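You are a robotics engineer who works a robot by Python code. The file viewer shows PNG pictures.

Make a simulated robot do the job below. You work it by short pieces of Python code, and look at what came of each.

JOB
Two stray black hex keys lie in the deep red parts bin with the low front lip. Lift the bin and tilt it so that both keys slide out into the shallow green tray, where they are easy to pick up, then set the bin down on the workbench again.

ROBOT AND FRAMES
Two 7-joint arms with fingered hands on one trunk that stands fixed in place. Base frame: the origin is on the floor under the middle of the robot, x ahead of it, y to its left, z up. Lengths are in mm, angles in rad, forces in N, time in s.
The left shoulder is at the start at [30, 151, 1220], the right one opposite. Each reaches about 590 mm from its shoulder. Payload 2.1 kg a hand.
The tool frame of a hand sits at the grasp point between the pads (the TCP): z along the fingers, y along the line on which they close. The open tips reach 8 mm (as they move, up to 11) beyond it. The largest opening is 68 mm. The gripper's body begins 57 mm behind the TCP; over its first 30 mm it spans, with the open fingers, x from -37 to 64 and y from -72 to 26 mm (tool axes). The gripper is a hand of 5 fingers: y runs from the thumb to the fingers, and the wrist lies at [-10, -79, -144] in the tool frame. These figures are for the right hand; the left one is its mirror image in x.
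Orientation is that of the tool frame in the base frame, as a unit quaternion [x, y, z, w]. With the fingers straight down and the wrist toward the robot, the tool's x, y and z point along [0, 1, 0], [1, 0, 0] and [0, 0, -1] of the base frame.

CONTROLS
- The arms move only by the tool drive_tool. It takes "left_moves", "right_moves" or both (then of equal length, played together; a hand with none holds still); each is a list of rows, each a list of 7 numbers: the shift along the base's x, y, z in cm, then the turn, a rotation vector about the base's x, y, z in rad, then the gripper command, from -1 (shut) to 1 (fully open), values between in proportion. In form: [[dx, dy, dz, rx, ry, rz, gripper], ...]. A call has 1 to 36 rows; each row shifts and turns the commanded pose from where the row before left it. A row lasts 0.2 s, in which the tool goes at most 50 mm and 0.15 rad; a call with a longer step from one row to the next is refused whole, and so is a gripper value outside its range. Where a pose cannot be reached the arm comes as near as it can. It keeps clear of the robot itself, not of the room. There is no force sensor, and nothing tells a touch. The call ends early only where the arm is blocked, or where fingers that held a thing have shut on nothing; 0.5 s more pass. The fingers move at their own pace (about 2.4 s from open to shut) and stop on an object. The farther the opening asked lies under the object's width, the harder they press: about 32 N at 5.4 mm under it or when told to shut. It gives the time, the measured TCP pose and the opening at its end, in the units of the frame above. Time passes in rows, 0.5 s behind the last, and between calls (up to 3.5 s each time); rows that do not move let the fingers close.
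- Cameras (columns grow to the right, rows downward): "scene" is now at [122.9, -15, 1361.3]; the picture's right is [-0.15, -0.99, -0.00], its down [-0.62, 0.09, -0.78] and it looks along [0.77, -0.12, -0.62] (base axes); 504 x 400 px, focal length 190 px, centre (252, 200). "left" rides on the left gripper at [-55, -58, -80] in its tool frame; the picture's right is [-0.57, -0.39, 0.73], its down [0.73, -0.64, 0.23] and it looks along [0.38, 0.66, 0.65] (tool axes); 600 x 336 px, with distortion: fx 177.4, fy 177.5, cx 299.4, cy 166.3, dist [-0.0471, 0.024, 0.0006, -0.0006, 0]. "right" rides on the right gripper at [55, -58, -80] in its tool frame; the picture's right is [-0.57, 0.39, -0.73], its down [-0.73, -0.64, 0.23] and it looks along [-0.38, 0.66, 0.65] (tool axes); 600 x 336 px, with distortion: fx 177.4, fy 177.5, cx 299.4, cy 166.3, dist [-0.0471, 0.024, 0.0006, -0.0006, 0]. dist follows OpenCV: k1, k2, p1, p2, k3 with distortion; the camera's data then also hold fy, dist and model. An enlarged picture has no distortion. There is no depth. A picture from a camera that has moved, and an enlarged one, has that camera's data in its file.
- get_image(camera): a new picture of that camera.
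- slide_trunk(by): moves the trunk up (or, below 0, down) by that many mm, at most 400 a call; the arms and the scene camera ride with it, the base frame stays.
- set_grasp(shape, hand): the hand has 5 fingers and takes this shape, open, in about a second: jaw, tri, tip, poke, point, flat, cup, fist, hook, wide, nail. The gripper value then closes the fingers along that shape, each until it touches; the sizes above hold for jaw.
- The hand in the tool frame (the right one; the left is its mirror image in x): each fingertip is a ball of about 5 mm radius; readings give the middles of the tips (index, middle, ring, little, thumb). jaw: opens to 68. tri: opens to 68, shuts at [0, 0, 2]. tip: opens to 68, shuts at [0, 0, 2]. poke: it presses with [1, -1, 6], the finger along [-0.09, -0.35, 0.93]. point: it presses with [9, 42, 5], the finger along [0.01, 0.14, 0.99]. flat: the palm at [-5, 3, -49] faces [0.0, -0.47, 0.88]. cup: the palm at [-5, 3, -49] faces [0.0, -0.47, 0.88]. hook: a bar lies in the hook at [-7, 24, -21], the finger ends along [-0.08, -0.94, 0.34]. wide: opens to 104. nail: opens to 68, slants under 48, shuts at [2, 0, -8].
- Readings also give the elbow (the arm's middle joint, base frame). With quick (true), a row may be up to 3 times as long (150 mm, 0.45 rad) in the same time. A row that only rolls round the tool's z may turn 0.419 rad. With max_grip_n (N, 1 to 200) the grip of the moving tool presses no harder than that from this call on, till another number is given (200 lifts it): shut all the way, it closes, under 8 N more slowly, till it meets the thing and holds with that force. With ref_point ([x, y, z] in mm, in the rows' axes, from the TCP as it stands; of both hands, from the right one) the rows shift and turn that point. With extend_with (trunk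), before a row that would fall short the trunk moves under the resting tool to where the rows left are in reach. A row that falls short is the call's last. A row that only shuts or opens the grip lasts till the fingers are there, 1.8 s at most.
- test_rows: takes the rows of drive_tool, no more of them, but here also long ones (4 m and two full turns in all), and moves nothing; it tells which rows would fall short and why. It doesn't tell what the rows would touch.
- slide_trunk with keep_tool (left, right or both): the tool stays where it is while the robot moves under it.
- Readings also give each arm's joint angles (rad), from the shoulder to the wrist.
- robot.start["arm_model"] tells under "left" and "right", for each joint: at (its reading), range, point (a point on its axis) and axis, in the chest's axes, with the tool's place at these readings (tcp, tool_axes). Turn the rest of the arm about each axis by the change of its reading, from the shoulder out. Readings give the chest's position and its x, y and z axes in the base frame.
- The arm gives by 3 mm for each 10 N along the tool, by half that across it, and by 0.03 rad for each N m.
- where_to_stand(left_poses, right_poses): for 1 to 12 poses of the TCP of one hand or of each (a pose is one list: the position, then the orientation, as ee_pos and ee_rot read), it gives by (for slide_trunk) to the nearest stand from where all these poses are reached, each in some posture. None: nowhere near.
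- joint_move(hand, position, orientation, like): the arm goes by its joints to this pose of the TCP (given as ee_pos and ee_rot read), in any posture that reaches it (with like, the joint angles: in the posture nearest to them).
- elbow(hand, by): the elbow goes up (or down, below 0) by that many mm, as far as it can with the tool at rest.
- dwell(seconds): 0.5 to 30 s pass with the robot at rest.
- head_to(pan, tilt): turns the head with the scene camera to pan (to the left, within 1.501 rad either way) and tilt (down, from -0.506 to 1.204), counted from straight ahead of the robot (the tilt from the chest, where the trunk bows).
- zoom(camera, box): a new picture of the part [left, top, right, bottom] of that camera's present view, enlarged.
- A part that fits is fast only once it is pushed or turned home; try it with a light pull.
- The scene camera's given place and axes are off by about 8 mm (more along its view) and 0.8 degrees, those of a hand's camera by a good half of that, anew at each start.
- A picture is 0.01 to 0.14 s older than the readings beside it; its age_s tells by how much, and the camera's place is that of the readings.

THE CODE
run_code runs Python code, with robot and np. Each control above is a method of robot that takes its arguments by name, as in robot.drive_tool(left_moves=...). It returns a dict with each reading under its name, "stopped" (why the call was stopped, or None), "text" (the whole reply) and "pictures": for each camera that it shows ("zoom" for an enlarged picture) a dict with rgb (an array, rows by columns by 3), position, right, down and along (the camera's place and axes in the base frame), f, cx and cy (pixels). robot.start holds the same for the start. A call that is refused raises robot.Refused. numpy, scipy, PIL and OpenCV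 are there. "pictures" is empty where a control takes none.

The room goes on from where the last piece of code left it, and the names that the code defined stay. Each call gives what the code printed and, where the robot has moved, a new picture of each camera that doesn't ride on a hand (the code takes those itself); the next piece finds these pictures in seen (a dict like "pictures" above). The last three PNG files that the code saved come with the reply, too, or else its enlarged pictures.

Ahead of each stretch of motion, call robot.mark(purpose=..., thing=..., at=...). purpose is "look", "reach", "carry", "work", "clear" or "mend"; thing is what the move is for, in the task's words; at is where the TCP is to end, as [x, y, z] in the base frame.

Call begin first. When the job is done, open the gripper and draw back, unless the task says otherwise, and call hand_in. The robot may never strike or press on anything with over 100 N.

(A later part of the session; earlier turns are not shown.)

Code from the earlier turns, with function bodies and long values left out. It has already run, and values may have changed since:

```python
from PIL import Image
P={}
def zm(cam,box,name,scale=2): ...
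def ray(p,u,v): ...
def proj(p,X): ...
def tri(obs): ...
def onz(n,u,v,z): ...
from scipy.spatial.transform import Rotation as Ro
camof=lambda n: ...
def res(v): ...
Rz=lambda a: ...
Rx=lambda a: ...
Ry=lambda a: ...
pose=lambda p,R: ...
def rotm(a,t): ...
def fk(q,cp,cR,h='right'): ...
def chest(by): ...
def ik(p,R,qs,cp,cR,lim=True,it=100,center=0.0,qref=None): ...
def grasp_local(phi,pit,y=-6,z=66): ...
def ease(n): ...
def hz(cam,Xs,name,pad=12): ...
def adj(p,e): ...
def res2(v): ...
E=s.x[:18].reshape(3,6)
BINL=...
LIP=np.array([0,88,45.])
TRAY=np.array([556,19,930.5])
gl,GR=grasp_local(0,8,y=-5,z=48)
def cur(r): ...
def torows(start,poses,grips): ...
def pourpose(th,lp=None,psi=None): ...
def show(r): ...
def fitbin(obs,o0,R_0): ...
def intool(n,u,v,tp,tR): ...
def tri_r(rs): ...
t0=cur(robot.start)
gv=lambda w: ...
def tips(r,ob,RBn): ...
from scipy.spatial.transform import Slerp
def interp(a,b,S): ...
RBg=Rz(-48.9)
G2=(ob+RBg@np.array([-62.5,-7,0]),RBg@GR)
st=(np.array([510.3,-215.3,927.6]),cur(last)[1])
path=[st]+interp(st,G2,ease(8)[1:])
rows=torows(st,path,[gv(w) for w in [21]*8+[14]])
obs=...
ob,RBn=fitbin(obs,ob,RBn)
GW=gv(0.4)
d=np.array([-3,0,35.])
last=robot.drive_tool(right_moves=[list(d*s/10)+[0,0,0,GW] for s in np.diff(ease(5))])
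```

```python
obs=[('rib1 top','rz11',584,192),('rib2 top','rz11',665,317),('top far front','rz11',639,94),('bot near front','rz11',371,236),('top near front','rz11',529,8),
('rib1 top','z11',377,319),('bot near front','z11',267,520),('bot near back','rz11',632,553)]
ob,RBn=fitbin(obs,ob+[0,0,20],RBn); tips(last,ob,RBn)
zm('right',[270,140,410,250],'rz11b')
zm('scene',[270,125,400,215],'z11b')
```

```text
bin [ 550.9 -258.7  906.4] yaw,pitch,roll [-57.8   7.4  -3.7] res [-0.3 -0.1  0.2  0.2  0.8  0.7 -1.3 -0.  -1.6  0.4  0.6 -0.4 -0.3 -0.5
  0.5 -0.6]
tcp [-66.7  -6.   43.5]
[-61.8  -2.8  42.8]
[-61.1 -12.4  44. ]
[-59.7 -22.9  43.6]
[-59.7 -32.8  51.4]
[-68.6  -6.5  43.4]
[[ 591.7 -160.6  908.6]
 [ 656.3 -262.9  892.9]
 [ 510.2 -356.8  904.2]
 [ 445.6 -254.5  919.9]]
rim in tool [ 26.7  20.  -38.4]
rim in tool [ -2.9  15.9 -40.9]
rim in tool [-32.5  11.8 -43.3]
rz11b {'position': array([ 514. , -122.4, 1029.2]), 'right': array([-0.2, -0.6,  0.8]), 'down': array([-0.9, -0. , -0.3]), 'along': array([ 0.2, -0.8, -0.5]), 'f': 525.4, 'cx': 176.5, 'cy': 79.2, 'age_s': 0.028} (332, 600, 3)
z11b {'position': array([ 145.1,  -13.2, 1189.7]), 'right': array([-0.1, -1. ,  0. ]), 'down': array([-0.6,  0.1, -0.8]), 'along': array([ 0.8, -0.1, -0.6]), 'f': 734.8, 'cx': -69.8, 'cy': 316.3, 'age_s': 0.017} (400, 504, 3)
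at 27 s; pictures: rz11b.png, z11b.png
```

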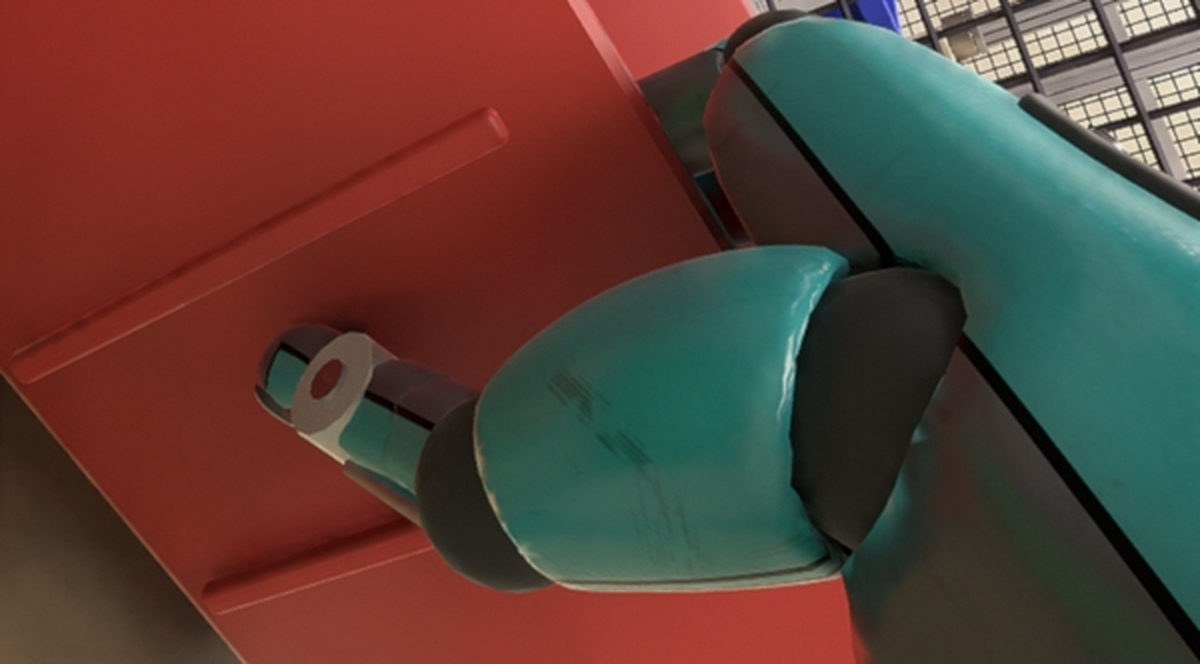

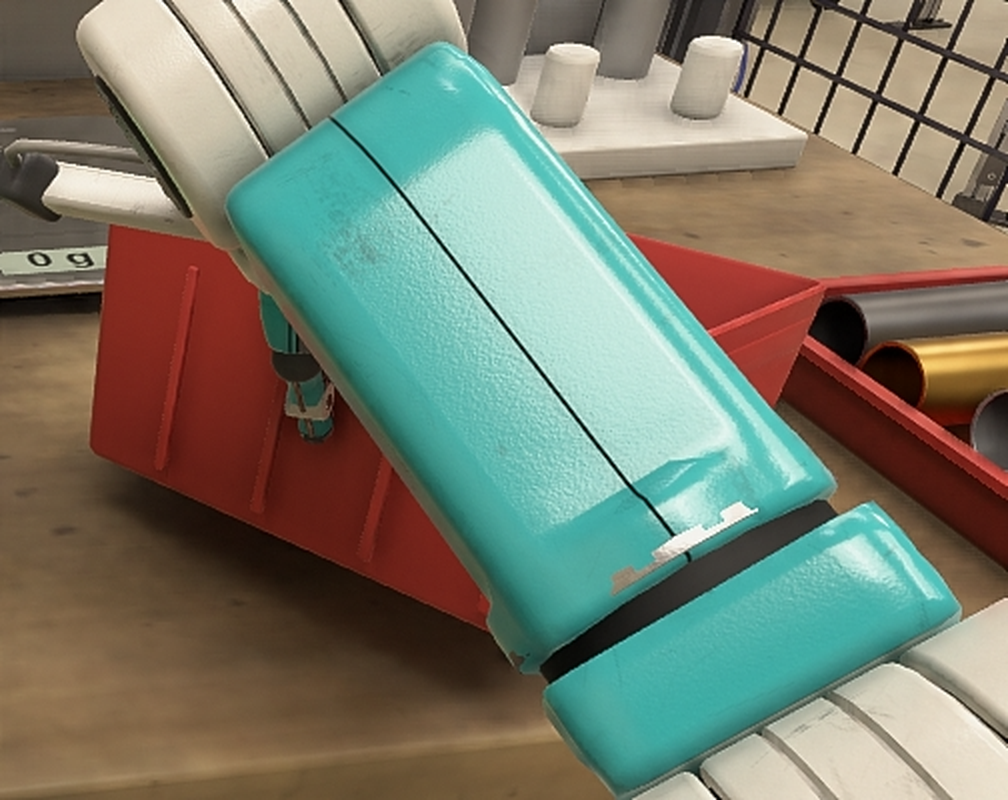

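```python
tp,tR=cur(last)
gl1=RBn.T@(tp-ob); GR1=RBn.T@tR
gl0=np.array([-65.5,-7,43.6]); GR0=GR.copy()
EDG=[(0,1),(1,2),(2,3),(3,0),(5,6),(6,7),(7,4),(0,4),(1,5),(2,6),(3,7)]
BP=np.vstack([BINL[a]+(BINL[b]-BINL[a])*t for a,b in EDG for t in np.linspace(0,1,16)]+[[x,91,z] for x in np.linspace(-55,55,12) for z in (10,28,45)])
def traydist(X):
    u=np.abs(X[:,:2]-TRAY[:2]); mx=u.max(1)
    dh=np.where(mx<94,94-mx,np.linalg.norm(np.maximum(u-104,0),axis=1))
    d=np.hypot(dh,np.maximum(X[:,2]-931,0))
    return min(d.min(),(X[:,2]-np.where(mx<94,886,882)).min())
HP=np.array([[55,-58,-80],[60,-65,-90],[20,-55,-100],[0,-30,-45],[-10,-79,-144]]); HRad=[14,14,25,15,42]
def report(path,grs,step=1,r=None):
    r=r or last
    cp=np.array(r['chest position']); cR=np.array(r['chest axes']).T; q=np.array(r['right_joint angles'])
    for i,(p,R) in enumerate(path):
        q,e,ps=ik(p,R,q,cp,cR)
        ds=[round(traydist(p+(BP-g)@(R@G.T).T)) for g,G in grs]
        hd=round(min(traydist((p+R@h)[None])-rr for h,rr in zip(HP,HRad) if True))
        if i%step==0 or i==len(path)-1: print(i,p,np.round(q,2).tolist(),round(e,3),'bin clear',ds,'hand',hd)
sm=lambda s,a,b:(lambda t:t*t*(3-2*t))(np.clip((s-a)/(b-a),0,1))
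e0=Ro.from_matrix(RBn).as_euler('ZYX',degrees=True)
PSI=50; pd=Rz(PSI)@np.array([0,1.,0]); TH1=72
LP=TRAY-20*pd+[5,0,36]
RBe=Rz(PSI)@Rx(-TH1); pe=LP+RBe@(gl1-LIP)
N=26; path=[]
for s in np.linspace(0,1,N+1)[1:]:
    RB=Rz(e0[0]+(PSI-e0[0])*sm(s,0,1))@Ry(e0[1]*(1-sm(s,0,.45)))@Rx(e0[2]+(-TH1-e0[2])*sm(s,.3,1))
    p=tp+(pe-tp)*sm(s,.2,1); p[0]-=32*np.sin(np.pi*sm(s,0,1))
    p[2]=tp[2]+50*sm(s,0,.35)+(pe[2]-tp[2]-50)*sm(s,.2,.8)
    path.append((p,RB@GR1))
rows=torows((tp,tR),path,GW)
print(max(np.linalg.norm(x[3:6]) for x in rows),max(np.linalg.norm(x[:3]) for x in rows))
report(path,[(gl1,GR1),(gl0,GR0)])
print(robot.test_rows(right_moves=rows)['text'])
```

```text
0.14166921721272993 1.2506196276961807
0 [ 515.6 -209.2  960.1] [1.45, 0.26, -0.66, 0.91, 0.07, -1.65, 0.99] 0.0 bin clear [13, 34] hand 92
1 [ 514.3 -209.2  964.6] [1.44, 0.27, -0.66, 0.95, 0.08, -1.66, 0.97] 0.0 bin clear [18, 39] hand 96
2 [ 512.3 -209.2  971.1] [1.44, 0.3, -0.65, 1.01, 0.09, -1.68, 0.94] 0.0 bin clear [26, 45] hand 101
3 [ 509.6 -209.2  978.9] [1.43, 0.33, -0.64, 1.09, 0.12, -1.69, 0.9] 0.0 bin clear [36, 53] hand 107
4 [ 506.4 -209.2  987.1] [1.42, 0.36, -0.63, 1.16, 0.15, -1.7, 0.85] 0.0 bin clear [46, 56] hand 114
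5 [ 503.  -208.6  995.3] [1.4, 0.39, -0.62, 1.24, 0.19, -1.7, 0.79] 0.0 bin clear [56, 54] hand 121
6 [ 499.9 -206.1 1003.4] [1.39, 0.42, -0.6, 1.31, 0.23, -1.69, 0.73] 0.0 bin clear [58, 52] hand 127
7 [ 497.2 -202.  1010.4] [1.39, 0.45, -0.59, 1.37, 0.28, -1.68, 0.67] 0.0 bin clear [53, 50] hand 132
8 [ 495.2 -196.5 1015.4] [1.38, 0.46, -0.57, 1.41, 0.34, -1.66, 0.6] 0.0 bin clear [48, 47] hand 135
9 [ 494.  -189.6 1019. ] [1.38, 0.47, -0.57, 1.43, 0.39, -1.64, 0.52] 0.0 bin clear [43, 43] hand 137
10 [ 493.8 -181.7 1023.1] [1.4, 0.47, -0.59, 1.43, 0.44, -1.62, 0.42] 0.0 bin clear [38, 40] hand 138
11 [ 494.8 -172.9 1027.4] [1.43, 0.46, -0.61, 1.42, 0.49, -1.6, 0.32] 0.0 bin clear [34, 37] hand 140
12 [ 496.9 -163.4 1031.9] [1.46, 0.45, -0.63, 1.39, 0.52, -1.58, 0.21] 0.0 bin clear [32, 35] hand 140
13 [ 500.3 -153.4 1036.4] [1.49, 0.43, -0.66, 1.36, 0.55, -1.55, 0.09] 0.0 bin clear [30, 33] hand 140
14 [ 504.7 -143.1 1040.8] [1.52, 0.4, -0.7, 1.33, 0.58, -1.52, -0.02] 0.0 bin clear [28, 31] hand 139
15 [ 510.  -132.7 1044.8] [1.55, 0.38, -0.73, 1.3, 0.59, -1.47, -0.14] 0.0 bin clear [27, 29] hand 137
16 [ 516.1 -122.4 1048.4] [1.56, 0.36, -0.77, 1.28, 0.61, -1.42, -0.25] 0.0 bin clear [26, 27] hand 134
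17 [ 522.5 -112.3 1051.4] [1.58, 0.34, -0.8, 1.26, 0.61, -1.36, -0.35] 0.0 bin clear [25, 26] hand 129
18 [ 529.  -102.7 1053.7] [1.58, 0.33, -0.83, 1.25, 0.62, -1.3, -0.45] 0.0 bin clear [24, 24] hand 124
19 [ 535.4  -93.7 1055.1] [1.58, 0.32, -0.85, 1.24, 0.62, -1.23, -0.55] 0.0 bin clear [23, 23] hand 117
20 [ 541.3  -85.6 1055.4] [1.57, 0.31, -0.88, 1.23, 0.62, -1.16, -0.63] 0.0 bin clear [22, 22] hand 111
21 [ 546.5  -78.5 1055.4] [1.57, 0.31, -0.9, 1.23, 0.62, -1.1, -0.7] 0.0 bin clear [22, 21] hand 104
22 [ 550.8  -72.7 1055.4] [1.56, 0.31, -0.91, 1.22, 0.63, -1.04, -0.76] 0.0 bin clear [22, 21] hand 99
23 [ 554.1  -68.3 1055.4] [1.55, 0.31, -0.92, 1.21, 0.63, -0.99, -0.8] 0.0 bin clear [23, 21] hand 95
24 [ 556.1  -65.5 1055.4] [1.55, 0.31, -0.93, 1.21, 0.63, -0.96, -0.83] 0.0 bin clear [23, 21] hand 93
25 [ 556.8  -64.5 1055.4] [1.55, 0.31, -0.93, 1.21, 0.63, -0.95, -0.84] 0.0 bin clear [23, 21] hand 92
every row is in reach
right fingertips at the last pose, as now bent (base frame): [[561.0, -62.0, 1053.0], [563.0, -63.0, 1062.0], [566.0, -64.0, 1072.0], [563.0, -61.0, 1084.0], [557.0, -69.0, 1056.0]]
at 27 s; pictures: scene
```

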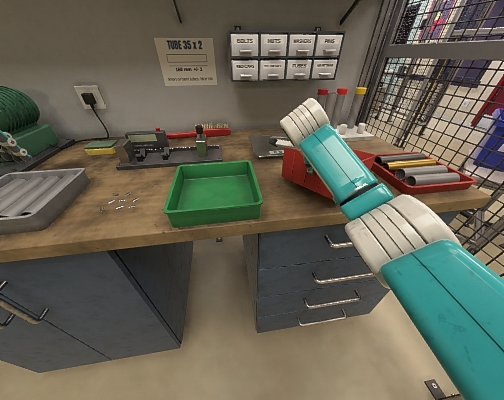

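```python
robot.mark(purpose='carry',thing='red parts bin',at=[float(x) for x in pe])
last=robot.drive_tool(right_moves=rows); show(last)
zm('right',[130,0,450,336],'rz12')
zm('scene',[150,60,320,230],'z12')
```

```text
None 
right_ee_pos: [557.2, -65.3, 1055.0] 
right_ee_rot: [0.148, 0.816, -0.127, 0.545] 
right_grip_width: 4.0 
right_fingertips: [[4.4, 2.7, 1.1], [-6.8, 6.1, 1.7], [-17.9, 5.4, 1.1], [-26.6, 9.6, -8.2], [0.2, -4.4, 0.8]] 
right_joint angles: [1.545, 0.323, -0.934, 1.253, 0.625, -0.972, -0.822] 
chest position: [31.4, 2.3, 1051.0]
rz12 {'position': array([ 447.2,  -83.1, 1036. ]), 'right': array([-0.3,  0.6,  0.8]), 'down': array([ 0.2, -0.8,  0.6]), 'along': array([0.9, 0.3, 0.1]), 'f': 171.4, 'cx': 309.0, 'cy': 164.5, 'age_s': 0.033} (332, 600, 3)
z12 {'position': array([ 145. ,  -12.7, 1190. ]), 'right': array([-0.1, -1. ,  0. ]), 'down': array([-0.6,  0.1, -0.8]), 'along': array([ 0.8, -0.1, -0.6]), 'f': 446.0, 'cx': 292.0, 'cy': 329.4, 'age_s': 0.023} (400, 504, 3)
at 33 s; pictures: scene, rz12.png, z12.png
```

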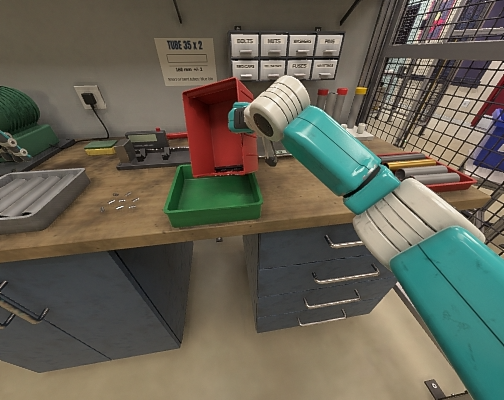

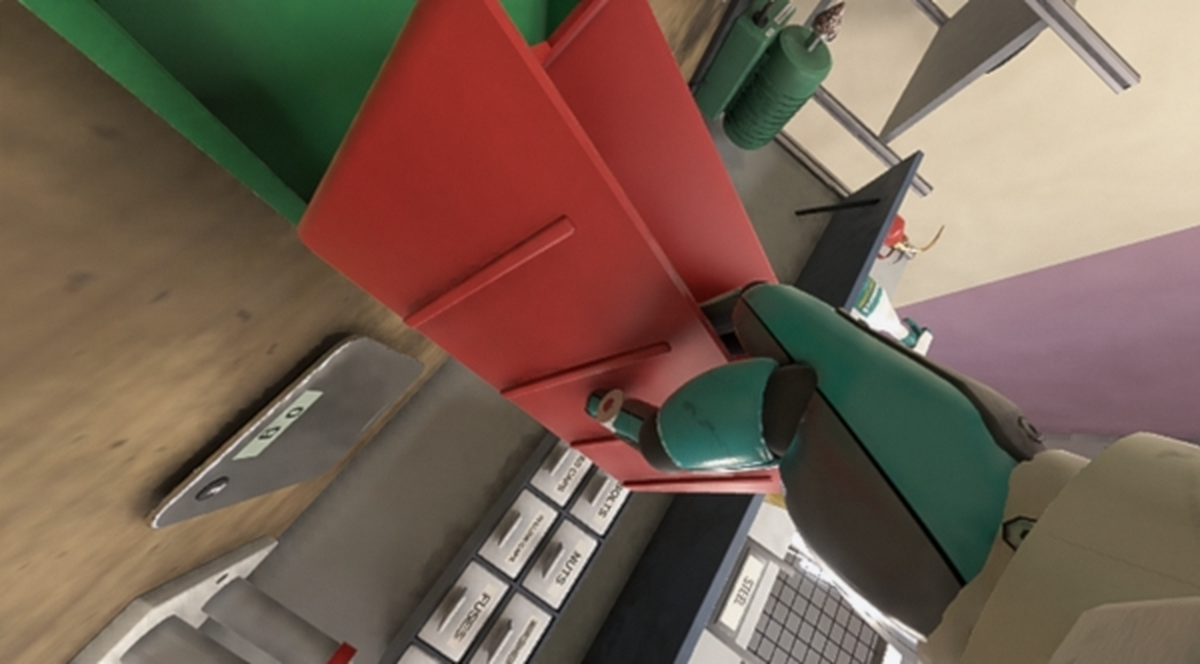

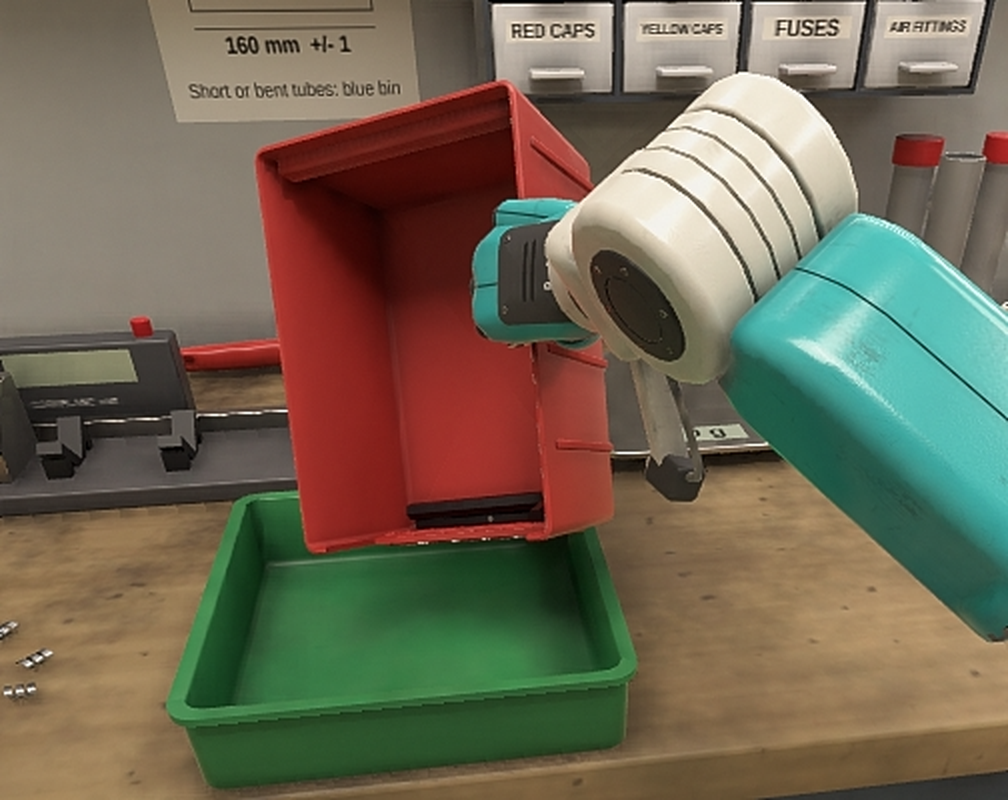

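```python
obs=[('rib1 top','rz12',569,223),('rib2 top','rz12',668,346),('bot near front','rz12',297,235),
('top far back','z12',258,152),('top near back','z12',508,81),('top far front','z12',310,551),('top near front','z12',549,538),('bot near front','z12',612,519),('rib1 top','z12',559,443),('floor far back','z12',383,213)]
tp,tR=cur(last)
ob,RBn=fitbin(obs,tp-tR@GR1.T@gl1,tR@GR1.T); tips(last,ob,RBn)
print('lip',ob+RBn@LIP,'tray',TRAY)
for uv in [(247,500),(189,707),(620,668)]:
    o,d=ray(adj(P['z12'],E[0]),uv[0]/2,uv[1]/2); print(o+d*(930.4-o[2])/d[2])
zm('scene',[185,145,265,200],'z12b')
```

```text
bin [ 615.   -35.  1017.3] yaw,pitch,roll [ 62.8  13.6 -65.1] res [ 0.1  1.5  0.2  2.9 -2.7  1.9 -0.2  0.4  0.5  0.3 -0.4 -0.2 -2.3  0.2
  0.1  0.2 -2.2  1.1 -0.8 -0.3]
tcp [-60.6  -6.   44.3]
[-57.2  -2.1  43.4]
[-55.4 -13.7  43.9]
[-57.8 -24.5  44.9]
[-56.3 -33.   55.2]
[-64.8  -5.3  42.8]
[[ 546.8  -87.5  955. ]
 [ 600.9   18.   926.3]
 [ 683.1   17.4 1079.7]
 [ 629.   -88.1 1108.3]]
rim in tool [ 23.3   1.8 -44.3]
rim in tool [ -6.3   5.9 -42.1]
rim in tool [-36.    9.9 -39.9]
lip [539.1 -12.2 958.2] tray [556.   19.  930.5]
[651.4 114.8 930.4]
[462.5 112.  930.4]
[461.1 -76.1 930.4]
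z12b {'position': array([ 145. ,  -12.7, 1190. ]), 'right': array([-0.1, -1. ,  0. ]), 'down': array([-0.6,  0.1, -0.8]), 'along': array([ 0.8, -0.1, -0.6]), 'f': 1194.1, 'cx': 422.1, 'cy': 373.2, 'age_s': 0.023} (400, 504, 3)
at 33 s; pictures: z12b.png
```

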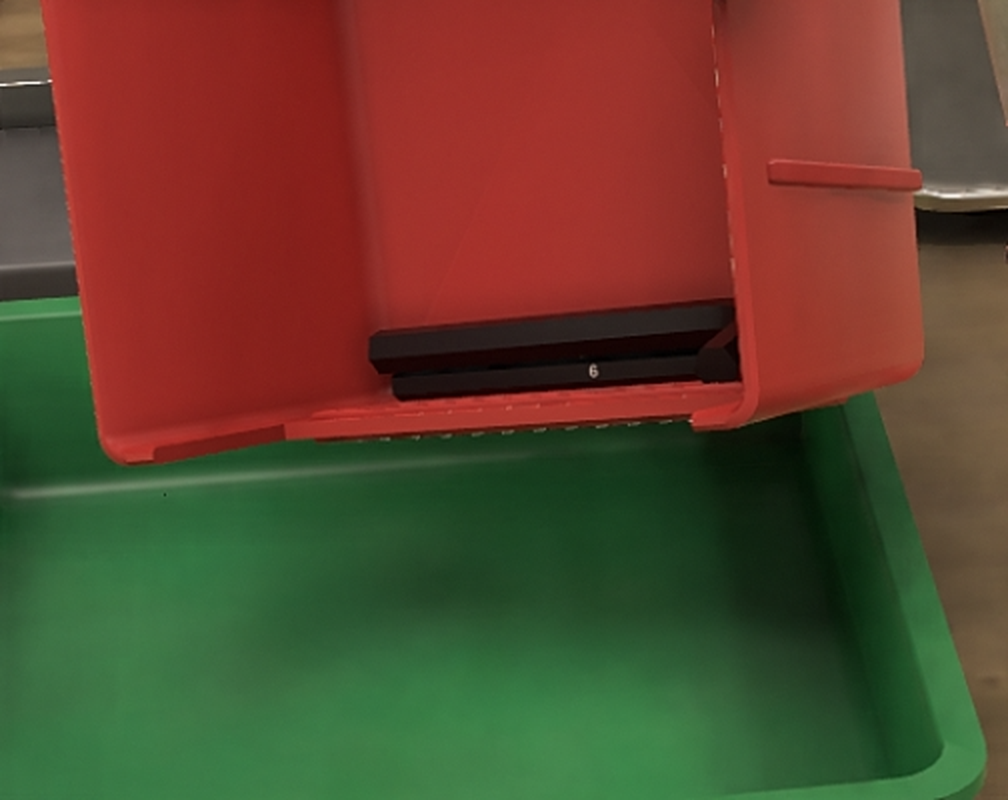

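```python
gl2=RBn.T@(tp-ob); GR2=RBn.T@tR
e0=Ro.from_matrix(RBn).as_euler('ZYX',degrees=True); lip0=ob+RBn@LIP
PSI=60; pd=Rz(PSI)@np.array([0,1.,0])
LP=TRAY-27*pd+[0,0,28]
N=11; path=[]
for s in np.linspace(0,1,N+1)[1:]:
    RB=Rz(e0[0]+(PSI-e0[0])*sm(s,0,1))@Ry(e0[1]+(1-e0[1])*sm(s,0,.8))@Rx(e0[2]+(-100-e0[2])*sm(s,0,1))
    lp=lip0+(LP-lip0)*sm(s,0,.8)
    path.append((lp+RB@(gl2-LIP),RB@GR2))
rows=torows((tp,tR),path,GW)
Gflop=Ry(15)@GR2
report(path,[(gl2,GR2),(gl2,Gflop)])
ext=[]
for th in [110,120,130,140]:
    RB=Rz(PSI)@Ry(1)@Rx(-th); ext.append((LP+RB@(gl2-LIP),RB@GR2))
report(ext,[(gl2,GR2),(gl2,Gflop)])
for p,R in ext: print(p+R@[55,-58,-80],p+R@[-10,-79,-144])
t=robot.test_rows(right_moves=rows); print(t['text'])
```

```text
0 [ 557.2  -64.7 1055.3] [1.54, 0.32, -0.94, 1.22, 0.62, -0.93, -0.83] 0.0 bin clear [20, 22] hand 90
1 [ 557.1  -63.  1055.9] [1.52, 0.33, -0.94, 1.26, 0.57, -0.9, -0.81] 0.0 bin clear [21, 22] hand 86
2 [ 556.7  -60.6 1056.5] [1.48, 0.34, -0.94, 1.3, 0.49, -0.85, -0.77] 0.0 bin clear [23, 24] hand 79
3 [ 555.7  -57.5 1056.9] [1.43, 0.35, -0.94, 1.35, 0.38, -0.8, -0.72] 0.0 bin clear [24, 25] hand 69
4 [ 554.1  -54.1 1056.7] [1.38, 0.35, -0.93, 1.39, 0.24, -0.74, -0.66] 0.0 bin clear [24, 28] hand 59
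5 [ 551.8  -50.4 1056. ] [1.32, 0.34, -0.91, 1.42, 0.09, -0.69, -0.61] 0.0 bin clear [23, 30] hand 49
6 [ 548.8  -46.7 1054.9] [1.25, 0.32, -0.88, 1.44, -0.07, -0.64, -0.56] 0.0 bin clear [26, 33] hand 39
7 [ 545.1  -43.3 1053.7] [1.2, 0.3, -0.85, 1.46, -0.22, -0.6, -0.53] 0.0 bin clear [29, 36] hand 31
8 [ 540.9  -40.4 1053. ] [1.16, 0.29, -0.84, 1.47, -0.32, -0.57, -0.52] 0.0 bin clear [31, 35] hand 26
9 [ 537.6  -38.5 1052.5] [1.13, 0.28, -0.83, 1.49, -0.39, -0.55, -0.51] 0.0 bin clear [32, 33] hand 23
10 [ 536.4  -37.8 1052.3] [1.12, 0.28, -0.82, 1.49, -0.41, -0.55, -0.51] 0.0 bin clear [32, 33] hand 22
0 [ 522.6  -29.9 1048.2] [1.03, 0.27, -0.82, 1.51, -0.75, -0.46, -0.37] 0.0 bin clear [35, 33] hand 9
1 [ 509.6  -22.6 1041.3] [0.88, 0.19, -0.68, 1.49, -1.23, -0.29, -0.2] 0.0 bin clear [35, 31] hand -5
2 [ 497.9  -16.  1032.1] [0.87, 0.22, -0.77, 1.43, -1.89, -0.36, 0.36] 0.0 bin clear [34, 24] hand -14
3 [ 487.6  -10.3 1020.6] [0.94, 0.29, -0.97, 1.32, -2.1, -0.59, 0.55] 0.0 bin clear [31, 15] hand -14
[457.2 -63.8 962.3] [369.6 -58.  994.6]
[457.8 -64.3 949.9] [366.3 -56.6 968.1]
[460.2 -66.  937.9] [367.  -57.6 941.3]
[464.4 -68.6 926.5] [371.8 -60.9 915.2]
every row is in reach
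right fingertips at the last pose, as now bent (base frame): [[540.0, -36.0, 1049.0], [539.0, -34.0, 1060.0], [535.0, -33.0, 1071.0], [526.0, -27.0, 1077.0], [537.0, -43.0, 1053.0]]
at 33 s; pictures: scene
```

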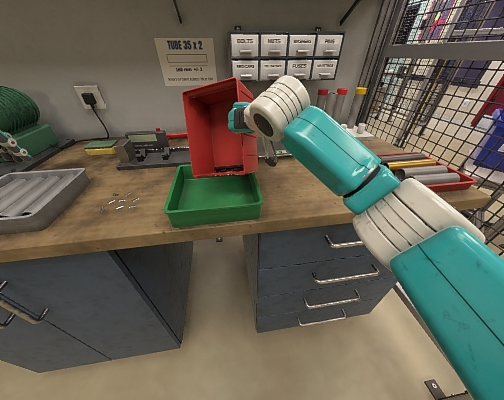

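```python
PSI=50; PIT=8; pd=Rz(PSI)@np.array([0,1.,0])
LP=TRAY-24*pd+[-3,-3,28]
N=10; path=[]
for s in np.linspace(0,1,N+1)[1:]:
    RB=Rz(e0[0]+(PSI-e0[0])*sm(s,0,1))@Ry(e0[1]+(PIT-e0[1])*sm(s,0,1))@Rx(e0[2]+(-100-e0[2])*sm(s,0,1))
    lp=lip0+(LP-lip0)*sm(s,0,.8)
    path.append((lp+RB@(gl2-LIP),RB@GR2))
rows=torows((tp,tR),path,GW)
report(path,[(gl2,GR2),(gl2,Gflop)],2)
ext=[]
for th in [110,120,130,140]:
    RB=Rz(PSI)@Ry(PIT)@Rx(-th); ext.append((LP+RB@(gl2-LIP),RB@GR2))
report(ext,[(gl2,GR2),(gl2,Gflop)])
t=robot.test_rows(right_moves=rows); print(t['text'])
if 'every row' in t['text'] and min(traydist(p+(BP-gl2)@(R@GR2.T).T) for p,R in path)>14:
    robot.mark(purpose='work',thing='red parts bin, tilted over the green tray',at=[float(x) for x in path[-1][0]])
    last=robot.drive_tool(right_moves=rows); show(last)
    zm('right',[130,0,450,336],'rz13')
    zm('scene',[130,60,300,230],'z13')
```

```text
0 [ 556.9  -64.3 1055.6] [1.54, 0.31, -0.94, 1.22, 0.61, -0.94, -0.83] 0.0 bin clear [21, 22] hand 91
2 [ 554.3  -57.2 1058.7] [1.5, 0.32, -0.96, 1.31, 0.44, -0.91, -0.74] 0.0 bin clear [25, 26] hand 82
4 [ 548.7  -45.7 1061.2] [1.43, 0.3, -1.0, 1.4, 0.16, -0.89, -0.62] 0.0 bin clear [22, 33] hand 68
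6 [ 540.3  -33.7 1060.9] [1.36, 0.27, -1.03, 1.45, -0.14, -0.89, -0.53] 0.0 bin clear [22, 35] hand 52
8 [ 530.7  -26.5 1059.1] [1.31, 0.26, -1.05, 1.49, -0.33, -0.9, -0.49] 0.0 bin clear [27, 33] hand 43
9 [ 529.1  -25.5 1058.8] [1.3, 0.25, -1.06, 1.49, -0.36, -0.91, -0.48] 0.0 bin clear [28, 33] hand 42
0 [ 516.6  -15.8 1054.7] [1.24, 0.27, -1.1, 1.53, -0.57, -0.86, -0.45] 0.0 bin clear [33, 32] hand 30
1 [ 504.6   -6.9 1047.9] [1.19, 0.29, -1.15, 1.54, -0.81, -0.8, -0.38] 0.0 bin clear [38, 28] hand 19
2 [ 493.4    0.8 1038.7] [1.14, 0.31, -1.19, 1.51, -1.08, -0.75, -0.28] 0.0 bin clear [35, 18] hand 9
3 [ 483.4    7.1 1027.4] [1.11, 0.32, -1.25, 1.46, -1.36, -0.73, -0.13] 0.0 bin clear [30, 10] hand 0
every row is in reach
right fingertips at the last pose, as now bent (base frame): [[533.0, -25.0, 1055.0], [533.0, -21.0, 1066.0], [530.0, -19.0, 1077.0], [523.0, -11.0, 1083.0], [529.0, -30.0, 1060.0]]
None 
right_ee_pos: [528.1, -26.5, 1059.0] 
right_ee_rot: [0.149, 0.609, -0.208, 0.751] 
right_grip_width: 5.4 
right_fingertips: [[3.7, 3.1, 1.7], [-5.9, 6.5, 1.3], [-16.6, 7.9, -0.1], [-26.9, 9.4, -8.5], [0.2, -4.4, 0.8]] 
right_joint angles: [1.321, 0.272, -1.082, 1.534, -0.333, -0.946, -0.471] 
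chest position: [31.3, 2.5, 1050.8]
rz13 {'position': array([442.6, -44.6, 990. ]), 'right': array([-0.5,  0.8,  0.4]), 'down': array([-0.2, -0.6,  0.8]), 'along': array([0.8, 0.3, 0.5]), 'f': 171.4, 'cx': 309.0, 'cy': 164.5, 'age_s': 0.04} (332, 600, 3)
z13 {'position': array([ 144.9,  -12.4, 1189.8]), 'right': array([-0.1, -1. ,  0. ]), 'down': array([-0.6,  0.1, -0.8]), 'along': array([ 0.8, -0.1, -0.6]), 'f': 446.0, 'cx': 339.1, 'cy': 329.4, 'age_s': 0.029} (400, 504, 3)
at 35 s; pictures: scene, rz13.png, z13.png
```

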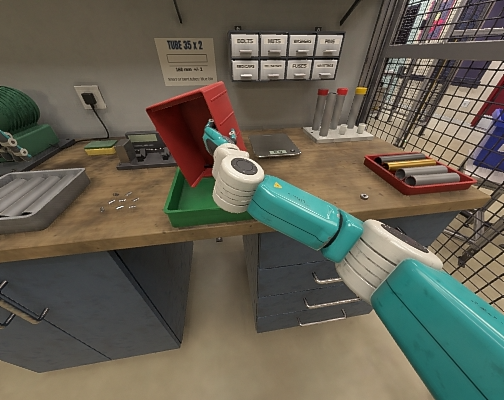

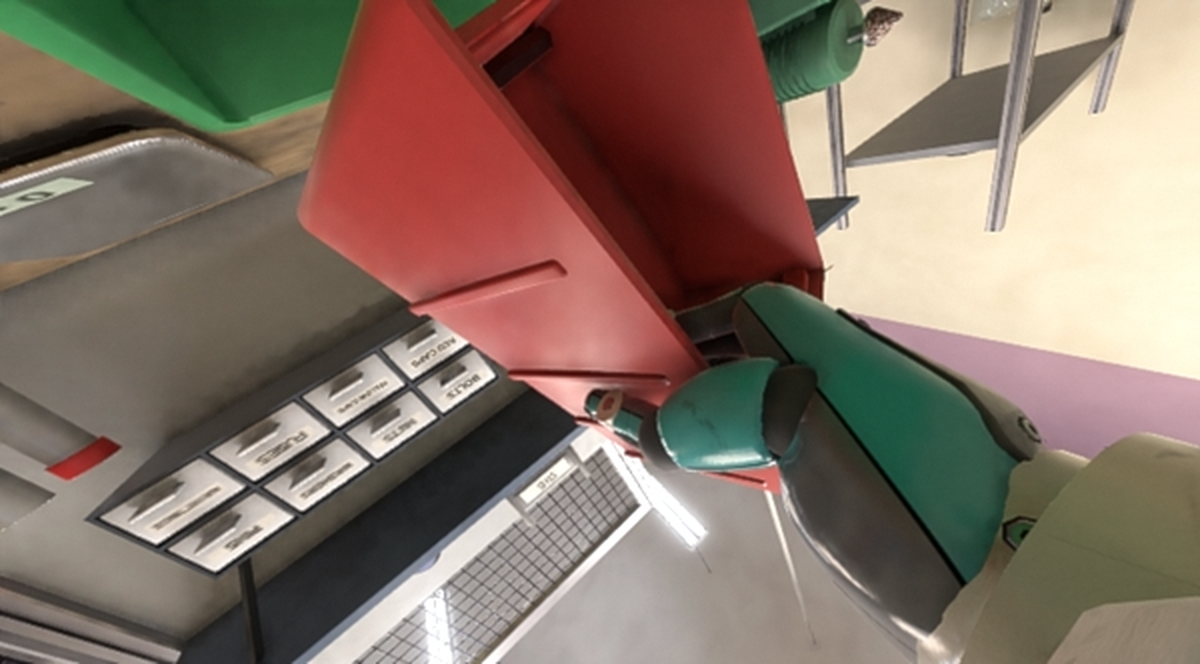

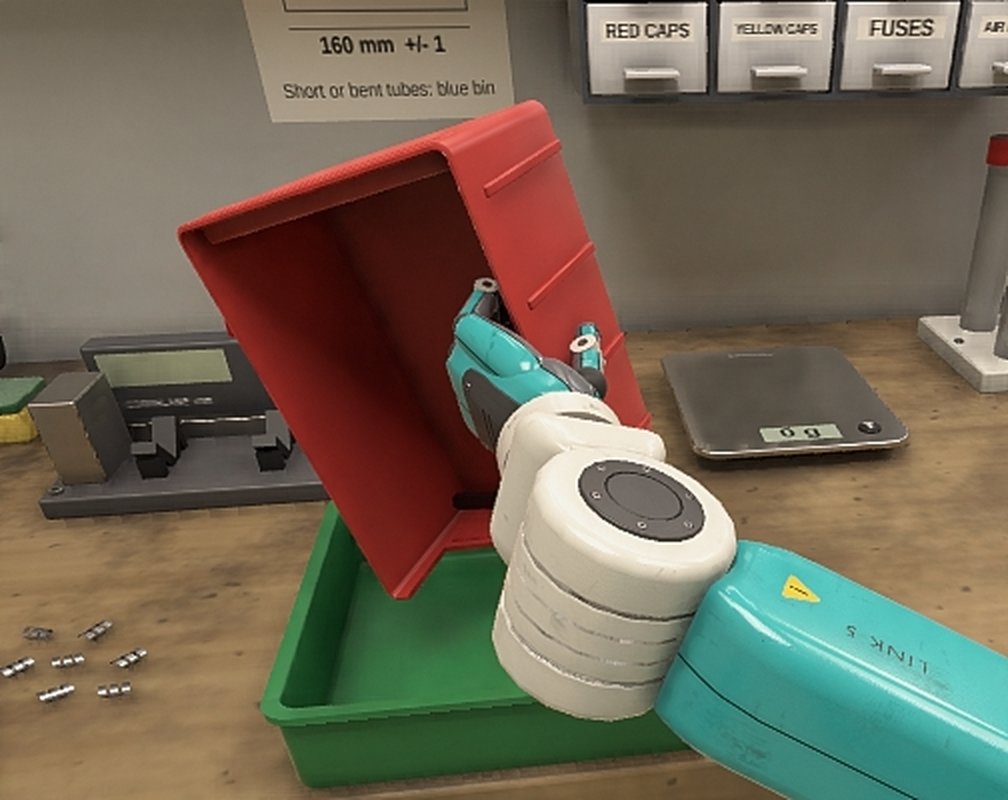

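```python
obs=[('rib1 top','rz13',561,269),('rib2 top','rz13',667,381),('bot near front','rz13',298,221),
('top far back','z13',180,230),('top near back','z13',443,140),('top far front','z13',393,598),('bot near back','z13',538,101),('rib4 top','z13',489,192),('rib3 top','z13',532,305),('lip far','z13',438,551)]
tp,tR=cur(last)
ob,RBn=fitbin(obs,tp-tR@GR2.T@gl2,tR@GR2.T); tips(last,ob,RBn)
print('lip',ob+RBn@LIP,'tray',TRAY); print(ob+BINL[4:6]@RBn.T, traydist(ob+BP@RBn.T))
zm('right',[230,0,370,100],'rz13b')
zm('right',[270,140,410,250],'rz13c')
zm('scene',[180,110,250,195],'z13b')
```

```text
bin [ 594.2    9.7 1040.6] yaw,pitch,roll [ 65.4  15.3 -94.3] res [-1.1  1.2 -0.7  2.1 -0.3 -0.7 -3.9 -0.  -0.1  0.8 -1.9  0.3  1.1  0.8
 -1.2 -0.6 -1.1  0.1  1.2 -1.5]
tcp [-63.2  -5.2  44.7]
[-59.6  -2.5  42.2]
[-58.3 -12.5  43.6]
[-59.1 -23.   46.3]
[-58.7 -32.4  55.8]
[-67.5  -4.1  44.3]
[[ 566.   -67.2  973. ]
 [ 615.1   39.7  940.8]
 [ 622.4   86.7 1108.2]
 [ 573.3  -20.3 1140.4]]
rim in tool [ 18.7  -8.9 -44.7]
rim in tool [-10.3  -2.1 -41.3]
rim in tool [-39.3   4.7 -37.9]
lip [549.3   3.9 952.7] tray [556.   19.  930.5]
[[485.5 -35.2 964.4]
 [536.2  75.3 931.1]] 36.28201289749169
rz13b {'position': array([442.6, -44.6, 990. ]), 'right': array([-0.5,  0.8,  0.4]), 'down': array([-0.2, -0.6,  0.8]), 'along': array([0.8, 0.3, 0.5]), 'f': 567.3, 'cx': 297.3, 'cy': 545.0, 'age_s': 0.04} (332, 600, 3)
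rz13c {'position': array([442.6, -44.6, 990. ]), 'right': array([-0.5,  0.8,  0.4]), 'down': array([-0.2, -0.6,  0.8]), 'along': array([0.8, 0.3, 0.5]), 'f': 525.4, 'cx': 176.5, 'cy': 79.2, 'age_s': 0.04} (332, 600, 3)
z13b {'position': array([ 144.9,  -12.4, 1189.8]), 'right': array([-0.1, -1. ,  0. ]), 'down': array([-0.6,  0.1, -0.8]), 'along': array([ 0.8, -0.1, -0.6]), 'f': 892.0, 'cx': 426.1, 'cy': 423.5, 'age_s': 0.029} (400, 504, 3)
at 35 s; pictures: rz13b.png, rz13c.png, z13b.png
```

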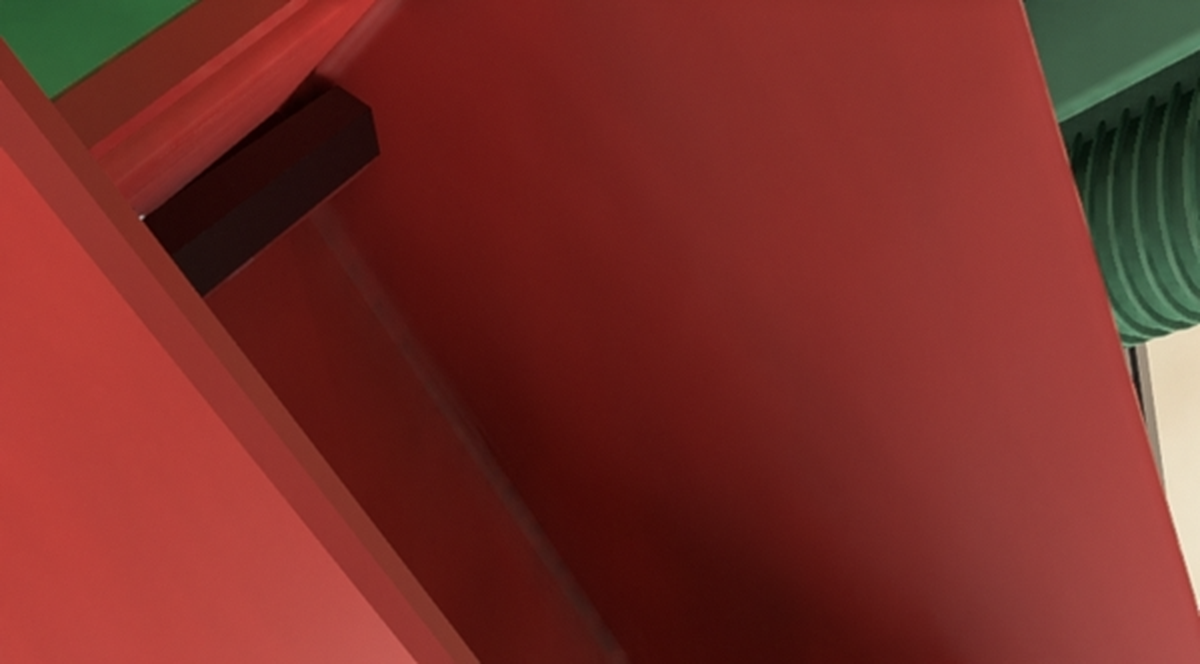

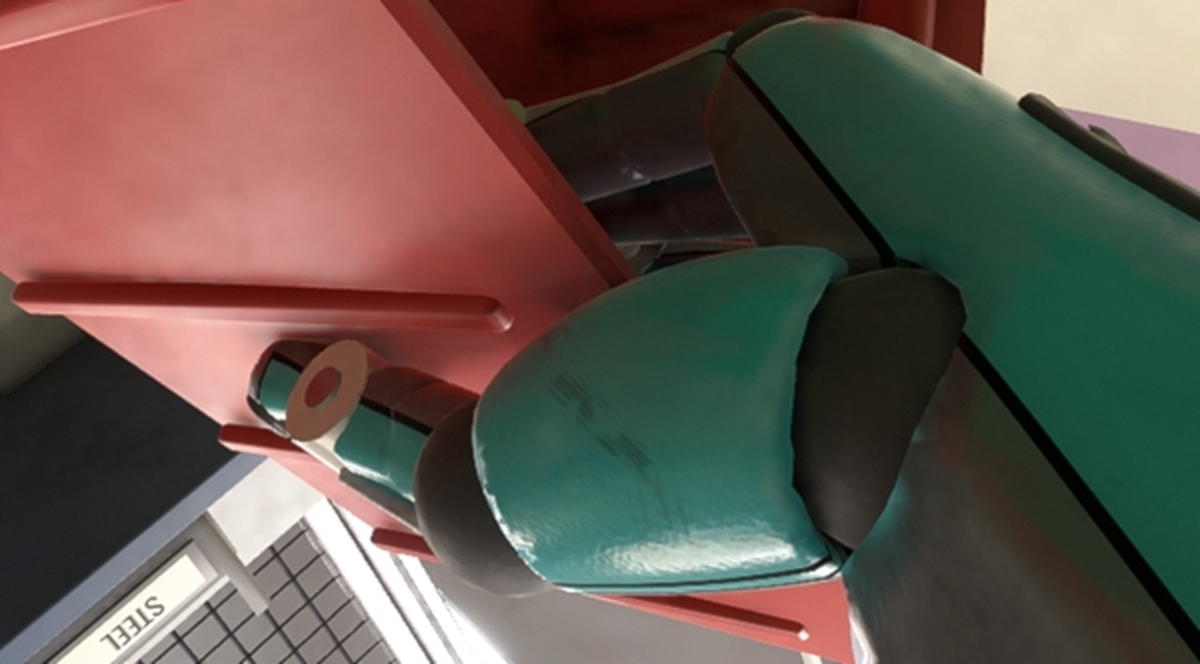

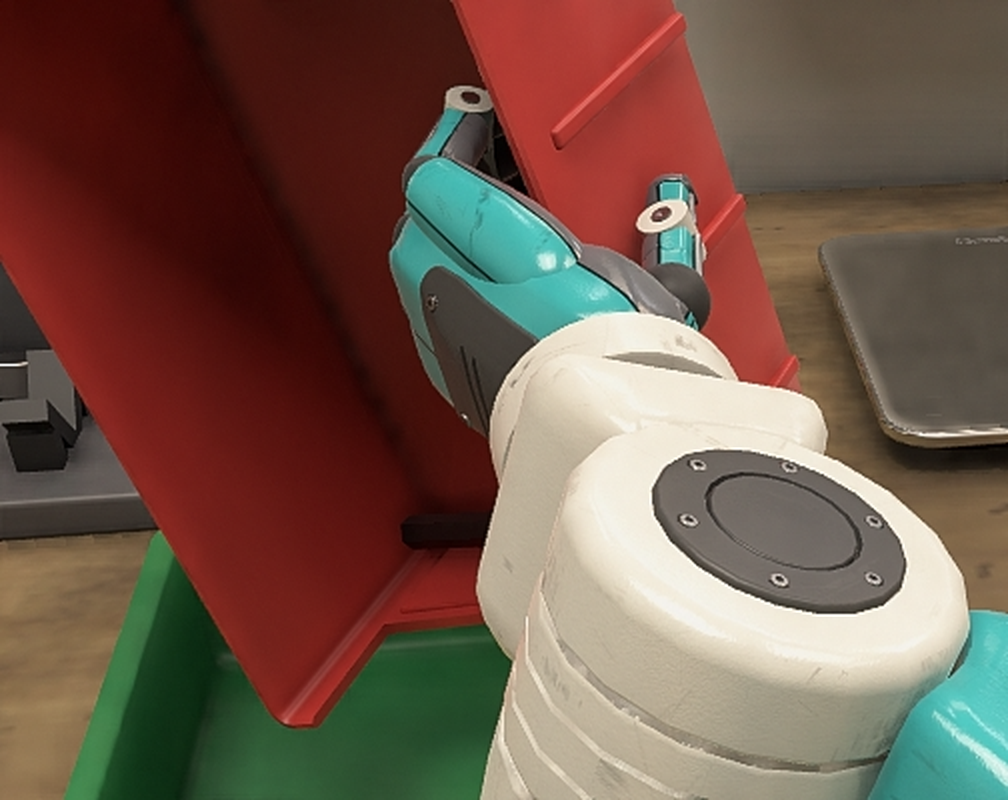

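```python
gl3=RBn.T@(tp-ob); GR3=RBn.T@tR
def eul(R):
    return Ro.from_matrix(R).as_euler('ZYX',degrees=True)
e0=eul(RBn); lip0=ob+RBn@LIP
PSI=58; PIT=12; pd=Rz(PSI)@np.array([0,1.,0])
LP=TRAY-22*pd+[-3,-5,29]
N=12; path=[]
for s in np.linspace(0,1,N+1)[1:]:
    RB=Rz(e0[0]+(PSI-e0[0])*sm(s,0,.8))@Ry(e0[1]+(PIT-e0[1])*sm(s,0,.6))@Rx(e0[2]+(-124-e0[2])*sm(s,0,1))
    lp=lip0+(LP-lip0)*sm(s,0,.55)
    path.append((lp+RB@(gl3-LIP),RB@GR3))
rows=torows((tp,tR),path,GW)
report(path,[(gl3,GR3),(gl3,Ry(8)@GR3)],2)
p,R=path[-1]; print('cam',p+R@[55,-58,-80],'wrist',p+R@[-10,-79,-144])
hd=min(traydist((p+R@h)[None])-rr for h,rr in zip(HP,HRad))
t=robot.test_rows(right_moves=rows); print(t['text'],hd)
if 'every row' in t['text'] and hd>8:
    robot.mark(purpose='work',thing='red parts bin, tilted over the green tray',at=[float(x) for x in path[-1][0]])
    last=robot.drive_tool(right_moves=rows); show(last)
    zm('right',[130,0,450,336],'rz14')
    zm('scene',[120,70,290,240],'z14')
    p=robot.get_image(camera='left')['pictures']['left']; Image.fromarray(p['rgb']).resize((1200,672),Image.LANCZOS).save('l14.png')
```

```text
0 [ 528.4  -26.4 1059.2] [1.32, 0.27, -1.08, 1.5, -0.36, -0.91, -0.45] 0.0 bin clear [35, 36] hand 42
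2 [ 529.   -25.4 1060.3] [1.29, 0.26, -1.09, 1.47, -0.48, -0.88, -0.39] 0.0 bin clear [30, 36] hand 35
4 [ 526.8  -22.5 1060.1] [1.25, 0.24, -1.1, 1.43, -0.7, -0.84, -0.29] 0.0 bin clear [30, 34] hand 24
6 [ 518.4  -17.2 1056.8] [1.21, 0.23, -1.13, 1.41, -0.93, -0.84, -0.19] 0.0 bin clear [35, 35] hand 13
8 [ 509.4  -11.8 1052.2] [1.19, 0.23, -1.17, 1.39, -1.11, -0.85, -0.1] 0.0 bin clear [36, 32] hand 3
10 [ 504.2   -9.3 1048.9] [1.18, 0.24, -1.2, 1.37, -1.22, -0.85, -0.03] 0.0 bin clear [36, 28] hand -2
11 [ 503.5   -9.  1048.4] [1.17, 0.24, -1.21, 1.37, -1.23, -0.85, -0.02] 0.0 bin clear [35, 28] hand -3
cam [455.7 -44.2 952.1] wrist [366.2 -17.7 958.1]
every row is in reach
right fingertips at the last pose, as now bent (base frame): [[510.0, -8.0, 1047.0], [505.0, -2.0, 1054.0], [499.0, 3.0, 1062.0], [489.0, 10.0, 1064.0], [504.0, -13.0, 1049.0]] -3.0313190243006627
at 35 s; pictures: scene
```

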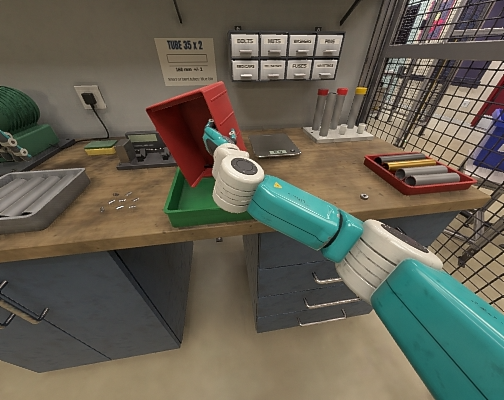

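```python
def T(p,q): return np.array(p,float),Ro.from_quat(q).as_matrix()
hc=tri_r([intool('z6',405,367,*T([526.1,-201.4,929.0],[0.747,0.661,0.046,0.053])),intool('zhr',432,212,*t0),intool('z12',675,478,*T([557.2,-65.3,1055.0],[0.148,0.816,-0.127,0.545])),intool('z10',185,265,*T([520.7,-210.3,924.8],[0.934,0.351,0.022,0.065]))])
print('housing',hc)
HP=np.array([hc,[25,-55,-100],[0,-30,-45],[-10,-79,-144]]); HRad=[14,14,15,50]
PSI=58; PIT=13
N=12; path=[]
for s in np.linspace(0,1,N+1)[1:]:
    RB=Rz(e0[0]+(PSI-e0[0])*sm(s,0,.8))@Ry(e0[1]+(PIT-e0[1])*sm(s,0,.6))@Rx(e0[2]+(-124-e0[2])*sm(s,0,1))
    lp=lip0+(LP-lip0)*sm(s,0,.55)+np.array([0,0,9])*sm(s,.3,1)
    path.append((lp+RB@(gl3-LIP),RB@GR3))
rows=torows((tp,tR),path,GW)
report(path,[(gl3,GR3),(gl3,Ry(8)@GR3)],2)
hd=min(traydist((p+R@h)[None])-rr for h,rr in zip(HP,HRad) for p,R in path)
t=robot.test_rows(right_moves=rows); print(t['text'],hd)
if 'every row' in t['text'] and hd>8:
    robot.mark(purpose='work',thing='red parts bin, tilted over the green tray',at=[float(x) for x in path[-1][0]])
    last=robot.drive_tool(right_moves=rows); show(last)
    zm('right',[130,0,450,336],'rz14')
    zm('scene',[120,70,290,240],'z14')
    p=robot.get_image(camera='left')['pictures']['left']; Image.fromarray(p['rgb']).resize((1200,672),Image.LANCZOS).save('l14.png')
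```

```text
housing [ 59.5 -67.  -93.2]
0 [ 528.4  -26.3 1059.3] [1.32, 0.27, -1.08, 1.5, -0.35, -0.91, -0.45] 0.0 bin clear [35, 36] hand 43
2 [ 529.3  -24.8 1060.6] [1.3, 0.26, -1.09, 1.47, -0.48, -0.88, -0.4] 0.0 bin clear [30, 36] hand 36
4 [ 527.5  -21.2 1061.3] [1.26, 0.24, -1.1, 1.43, -0.68, -0.84, -0.31] 0.0 bin clear [30, 34] hand 26
6 [ 519.3  -15.7 1060.7] [1.23, 0.23, -1.13, 1.41, -0.89, -0.84, -0.22] 0.0 bin clear [37, 36] hand 17
8 [ 510.2  -10.4 1059.4] [1.21, 0.23, -1.17, 1.4, -1.05, -0.84, -0.15] 0.0 bin clear [39, 36] hand 11
10 [ 505.    -8.  1058.3] [1.2, 0.25, -1.2, 1.39, -1.16, -0.83, -0.09] 0.0 bin clear [39, 36] hand 7
11 [ 504.3   -7.6 1058.2] [1.2, 0.25, -1.2, 1.39, -1.17, -0.83, -0.08] 0.0 bin clear [39, 36] hand 7
every row is in reach
right fingertips at the last pose, as now bent (base frame): [[511.0, -6.0, 1056.0], [506.0, -1.0, 1064.0], [500.0, 5.0, 1072.0], [490.0, 12.0, 1074.0], [505.0, -11.0, 1059.0]] 6.736984876659978
at 35 s; pictures: scene
```

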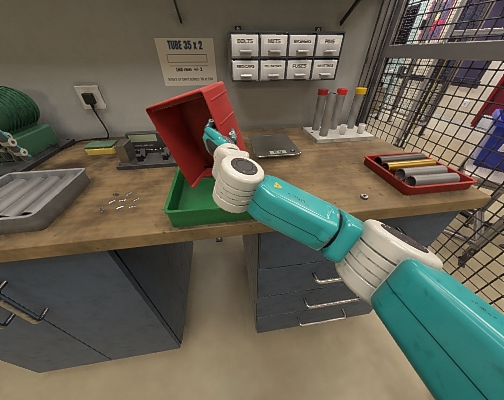

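```python
PSI=53; PIT=13
LP=np.array([568,1,959.5])
N=12; path=[]
for s in np.linspace(0,1,N+1)[1:]:
    RB=Rz(e0[0]+(PSI-e0[0])*sm(s,0,.8))@Ry(e0[1]+(PIT-e0[1])*sm(s,0,.6))@Rx(e0[2]+(-124-e0[2])*sm(s,0,1))
    lp=lip0+(LP-lip0)*sm(s,0,.55)+np.array([0,0,8])*sm(s,.3,1)
    path.append((lp+RB@(gl3-LIP),RB@GR3))
rows=torows((tp,tR),path,GW)
report(path,[(gl3,GR3),(gl3,Ry(8)@GR3)],2)
hd=min(traydist((p+R@h)[None])-rr for h,rr in zip(HP,HRad) for p,R in path)
t=robot.test_rows(right_moves=rows); print(t['text'],hd)
if 'every row' in t['text'] and hd>8:
    robot.mark(purpose='work',thing='red parts bin, tilted over the green tray',at=[float(x) for x in path[-1][0]])
    last=robot.drive_tool(right_moves=rows); show(last)
    zm('right',[130,0,450,336],'rz14')
    zm('scene',[120,70,290,240],'z14')
    p=robot.get_image(camera='left')['pictures']['left']; Image.fromarray(p['rgb']).resize((1200,672),Image.LANCZOS).save('l14.png')
```

```text
0 [ 528.1  -26.4 1059.3] [1.32, 0.27, -1.08, 1.5, -0.36, -0.92, -0.45] 0.0 bin clear [35, 36] hand 43
2 [ 527.2  -24.8 1060.6] [1.3, 0.25, -1.09, 1.47, -0.48, -0.91, -0.41] 0.0 bin clear [30, 36] hand 37
4 [ 523.3  -20.5 1061.2] [1.27, 0.21, -1.12, 1.43, -0.68, -0.91, -0.33] 0.0 bin clear [31, 35] hand 28
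6 [ 514.5  -13.2 1060.4] [1.24, 0.19, -1.16, 1.4, -0.88, -0.94, -0.27] 0.0 bin clear [37, 36] hand 20
8 [ 505.7   -6.4 1058.7] [1.22, 0.18, -1.21, 1.38, -1.02, -0.96, -0.22] 0.0 bin clear [39, 35] hand 14
10 [ 500.7   -3.5 1057.3] [1.22, 0.2, -1.24, 1.37, -1.11, -0.95, -0.17] 0.0 bin clear [39, 34] hand 10
11 [ 500.    -3.1 1057.2] [1.22, 0.2, -1.24, 1.37, -1.12, -0.95, -0.16] 0.0 bin clear [40, 34] hand 9
every row is in reach
right fingertips at the last pose, as now bent (base frame): [[506.0, -2.0, 1056.0], [502.0, 4.0, 1063.0], [497.0, 10.0, 1071.0], [487.0, 18.0, 1073.0], [500.0, -7.0, 1058.0]] 9.492078776303906
None 
right_ee_pos: [501.1, -2.9, 1056.5] 
right_ee_rot: [0.134, 0.391, -0.268, 0.87] 
right_grip_width: 4.9 
right_fingertips: [[4.6, 3.9, 1.4], [-8.0, 7.2, 2.0], [-18.1, 8.2, 0.4], [-26.9, 9.4, -8.5], [1.4, -3.2, 1.0]] 
right_joint angles: [1.211, 0.197, -1.239, 1.396, -1.121, -0.962, -0.192] 
chest position: [31.1, 2.7, 1050.8]
rz14 {'position': array([449.2, -34. , 960.2]), 'right': array([-0.5,  0.8, -0. ]), 'down': array([-0.6, -0.4,  0.7]), 'along': array([0.6, 0.4, 0.7]), 'f': 171.4, 'cx': 309.0, 'cy': 164.5, 'age_s': 0.031} (332, 600, 3)
z14 {'position': array([ 144.7,  -12.2, 1189.9]), 'right': array([-0.1, -1. ,  0. ]), 'down': array([-0.6,  0.1, -0.8]), 'along': array([ 0.8, -0.1, -0.6]), 'f': 446.0, 'cx': 362.6, 'cy': 305.9, 'age_s': 0.021} (400, 504, 3)
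at 38 s; pictures: scene, rz14.png, z14.png, l14.png
```

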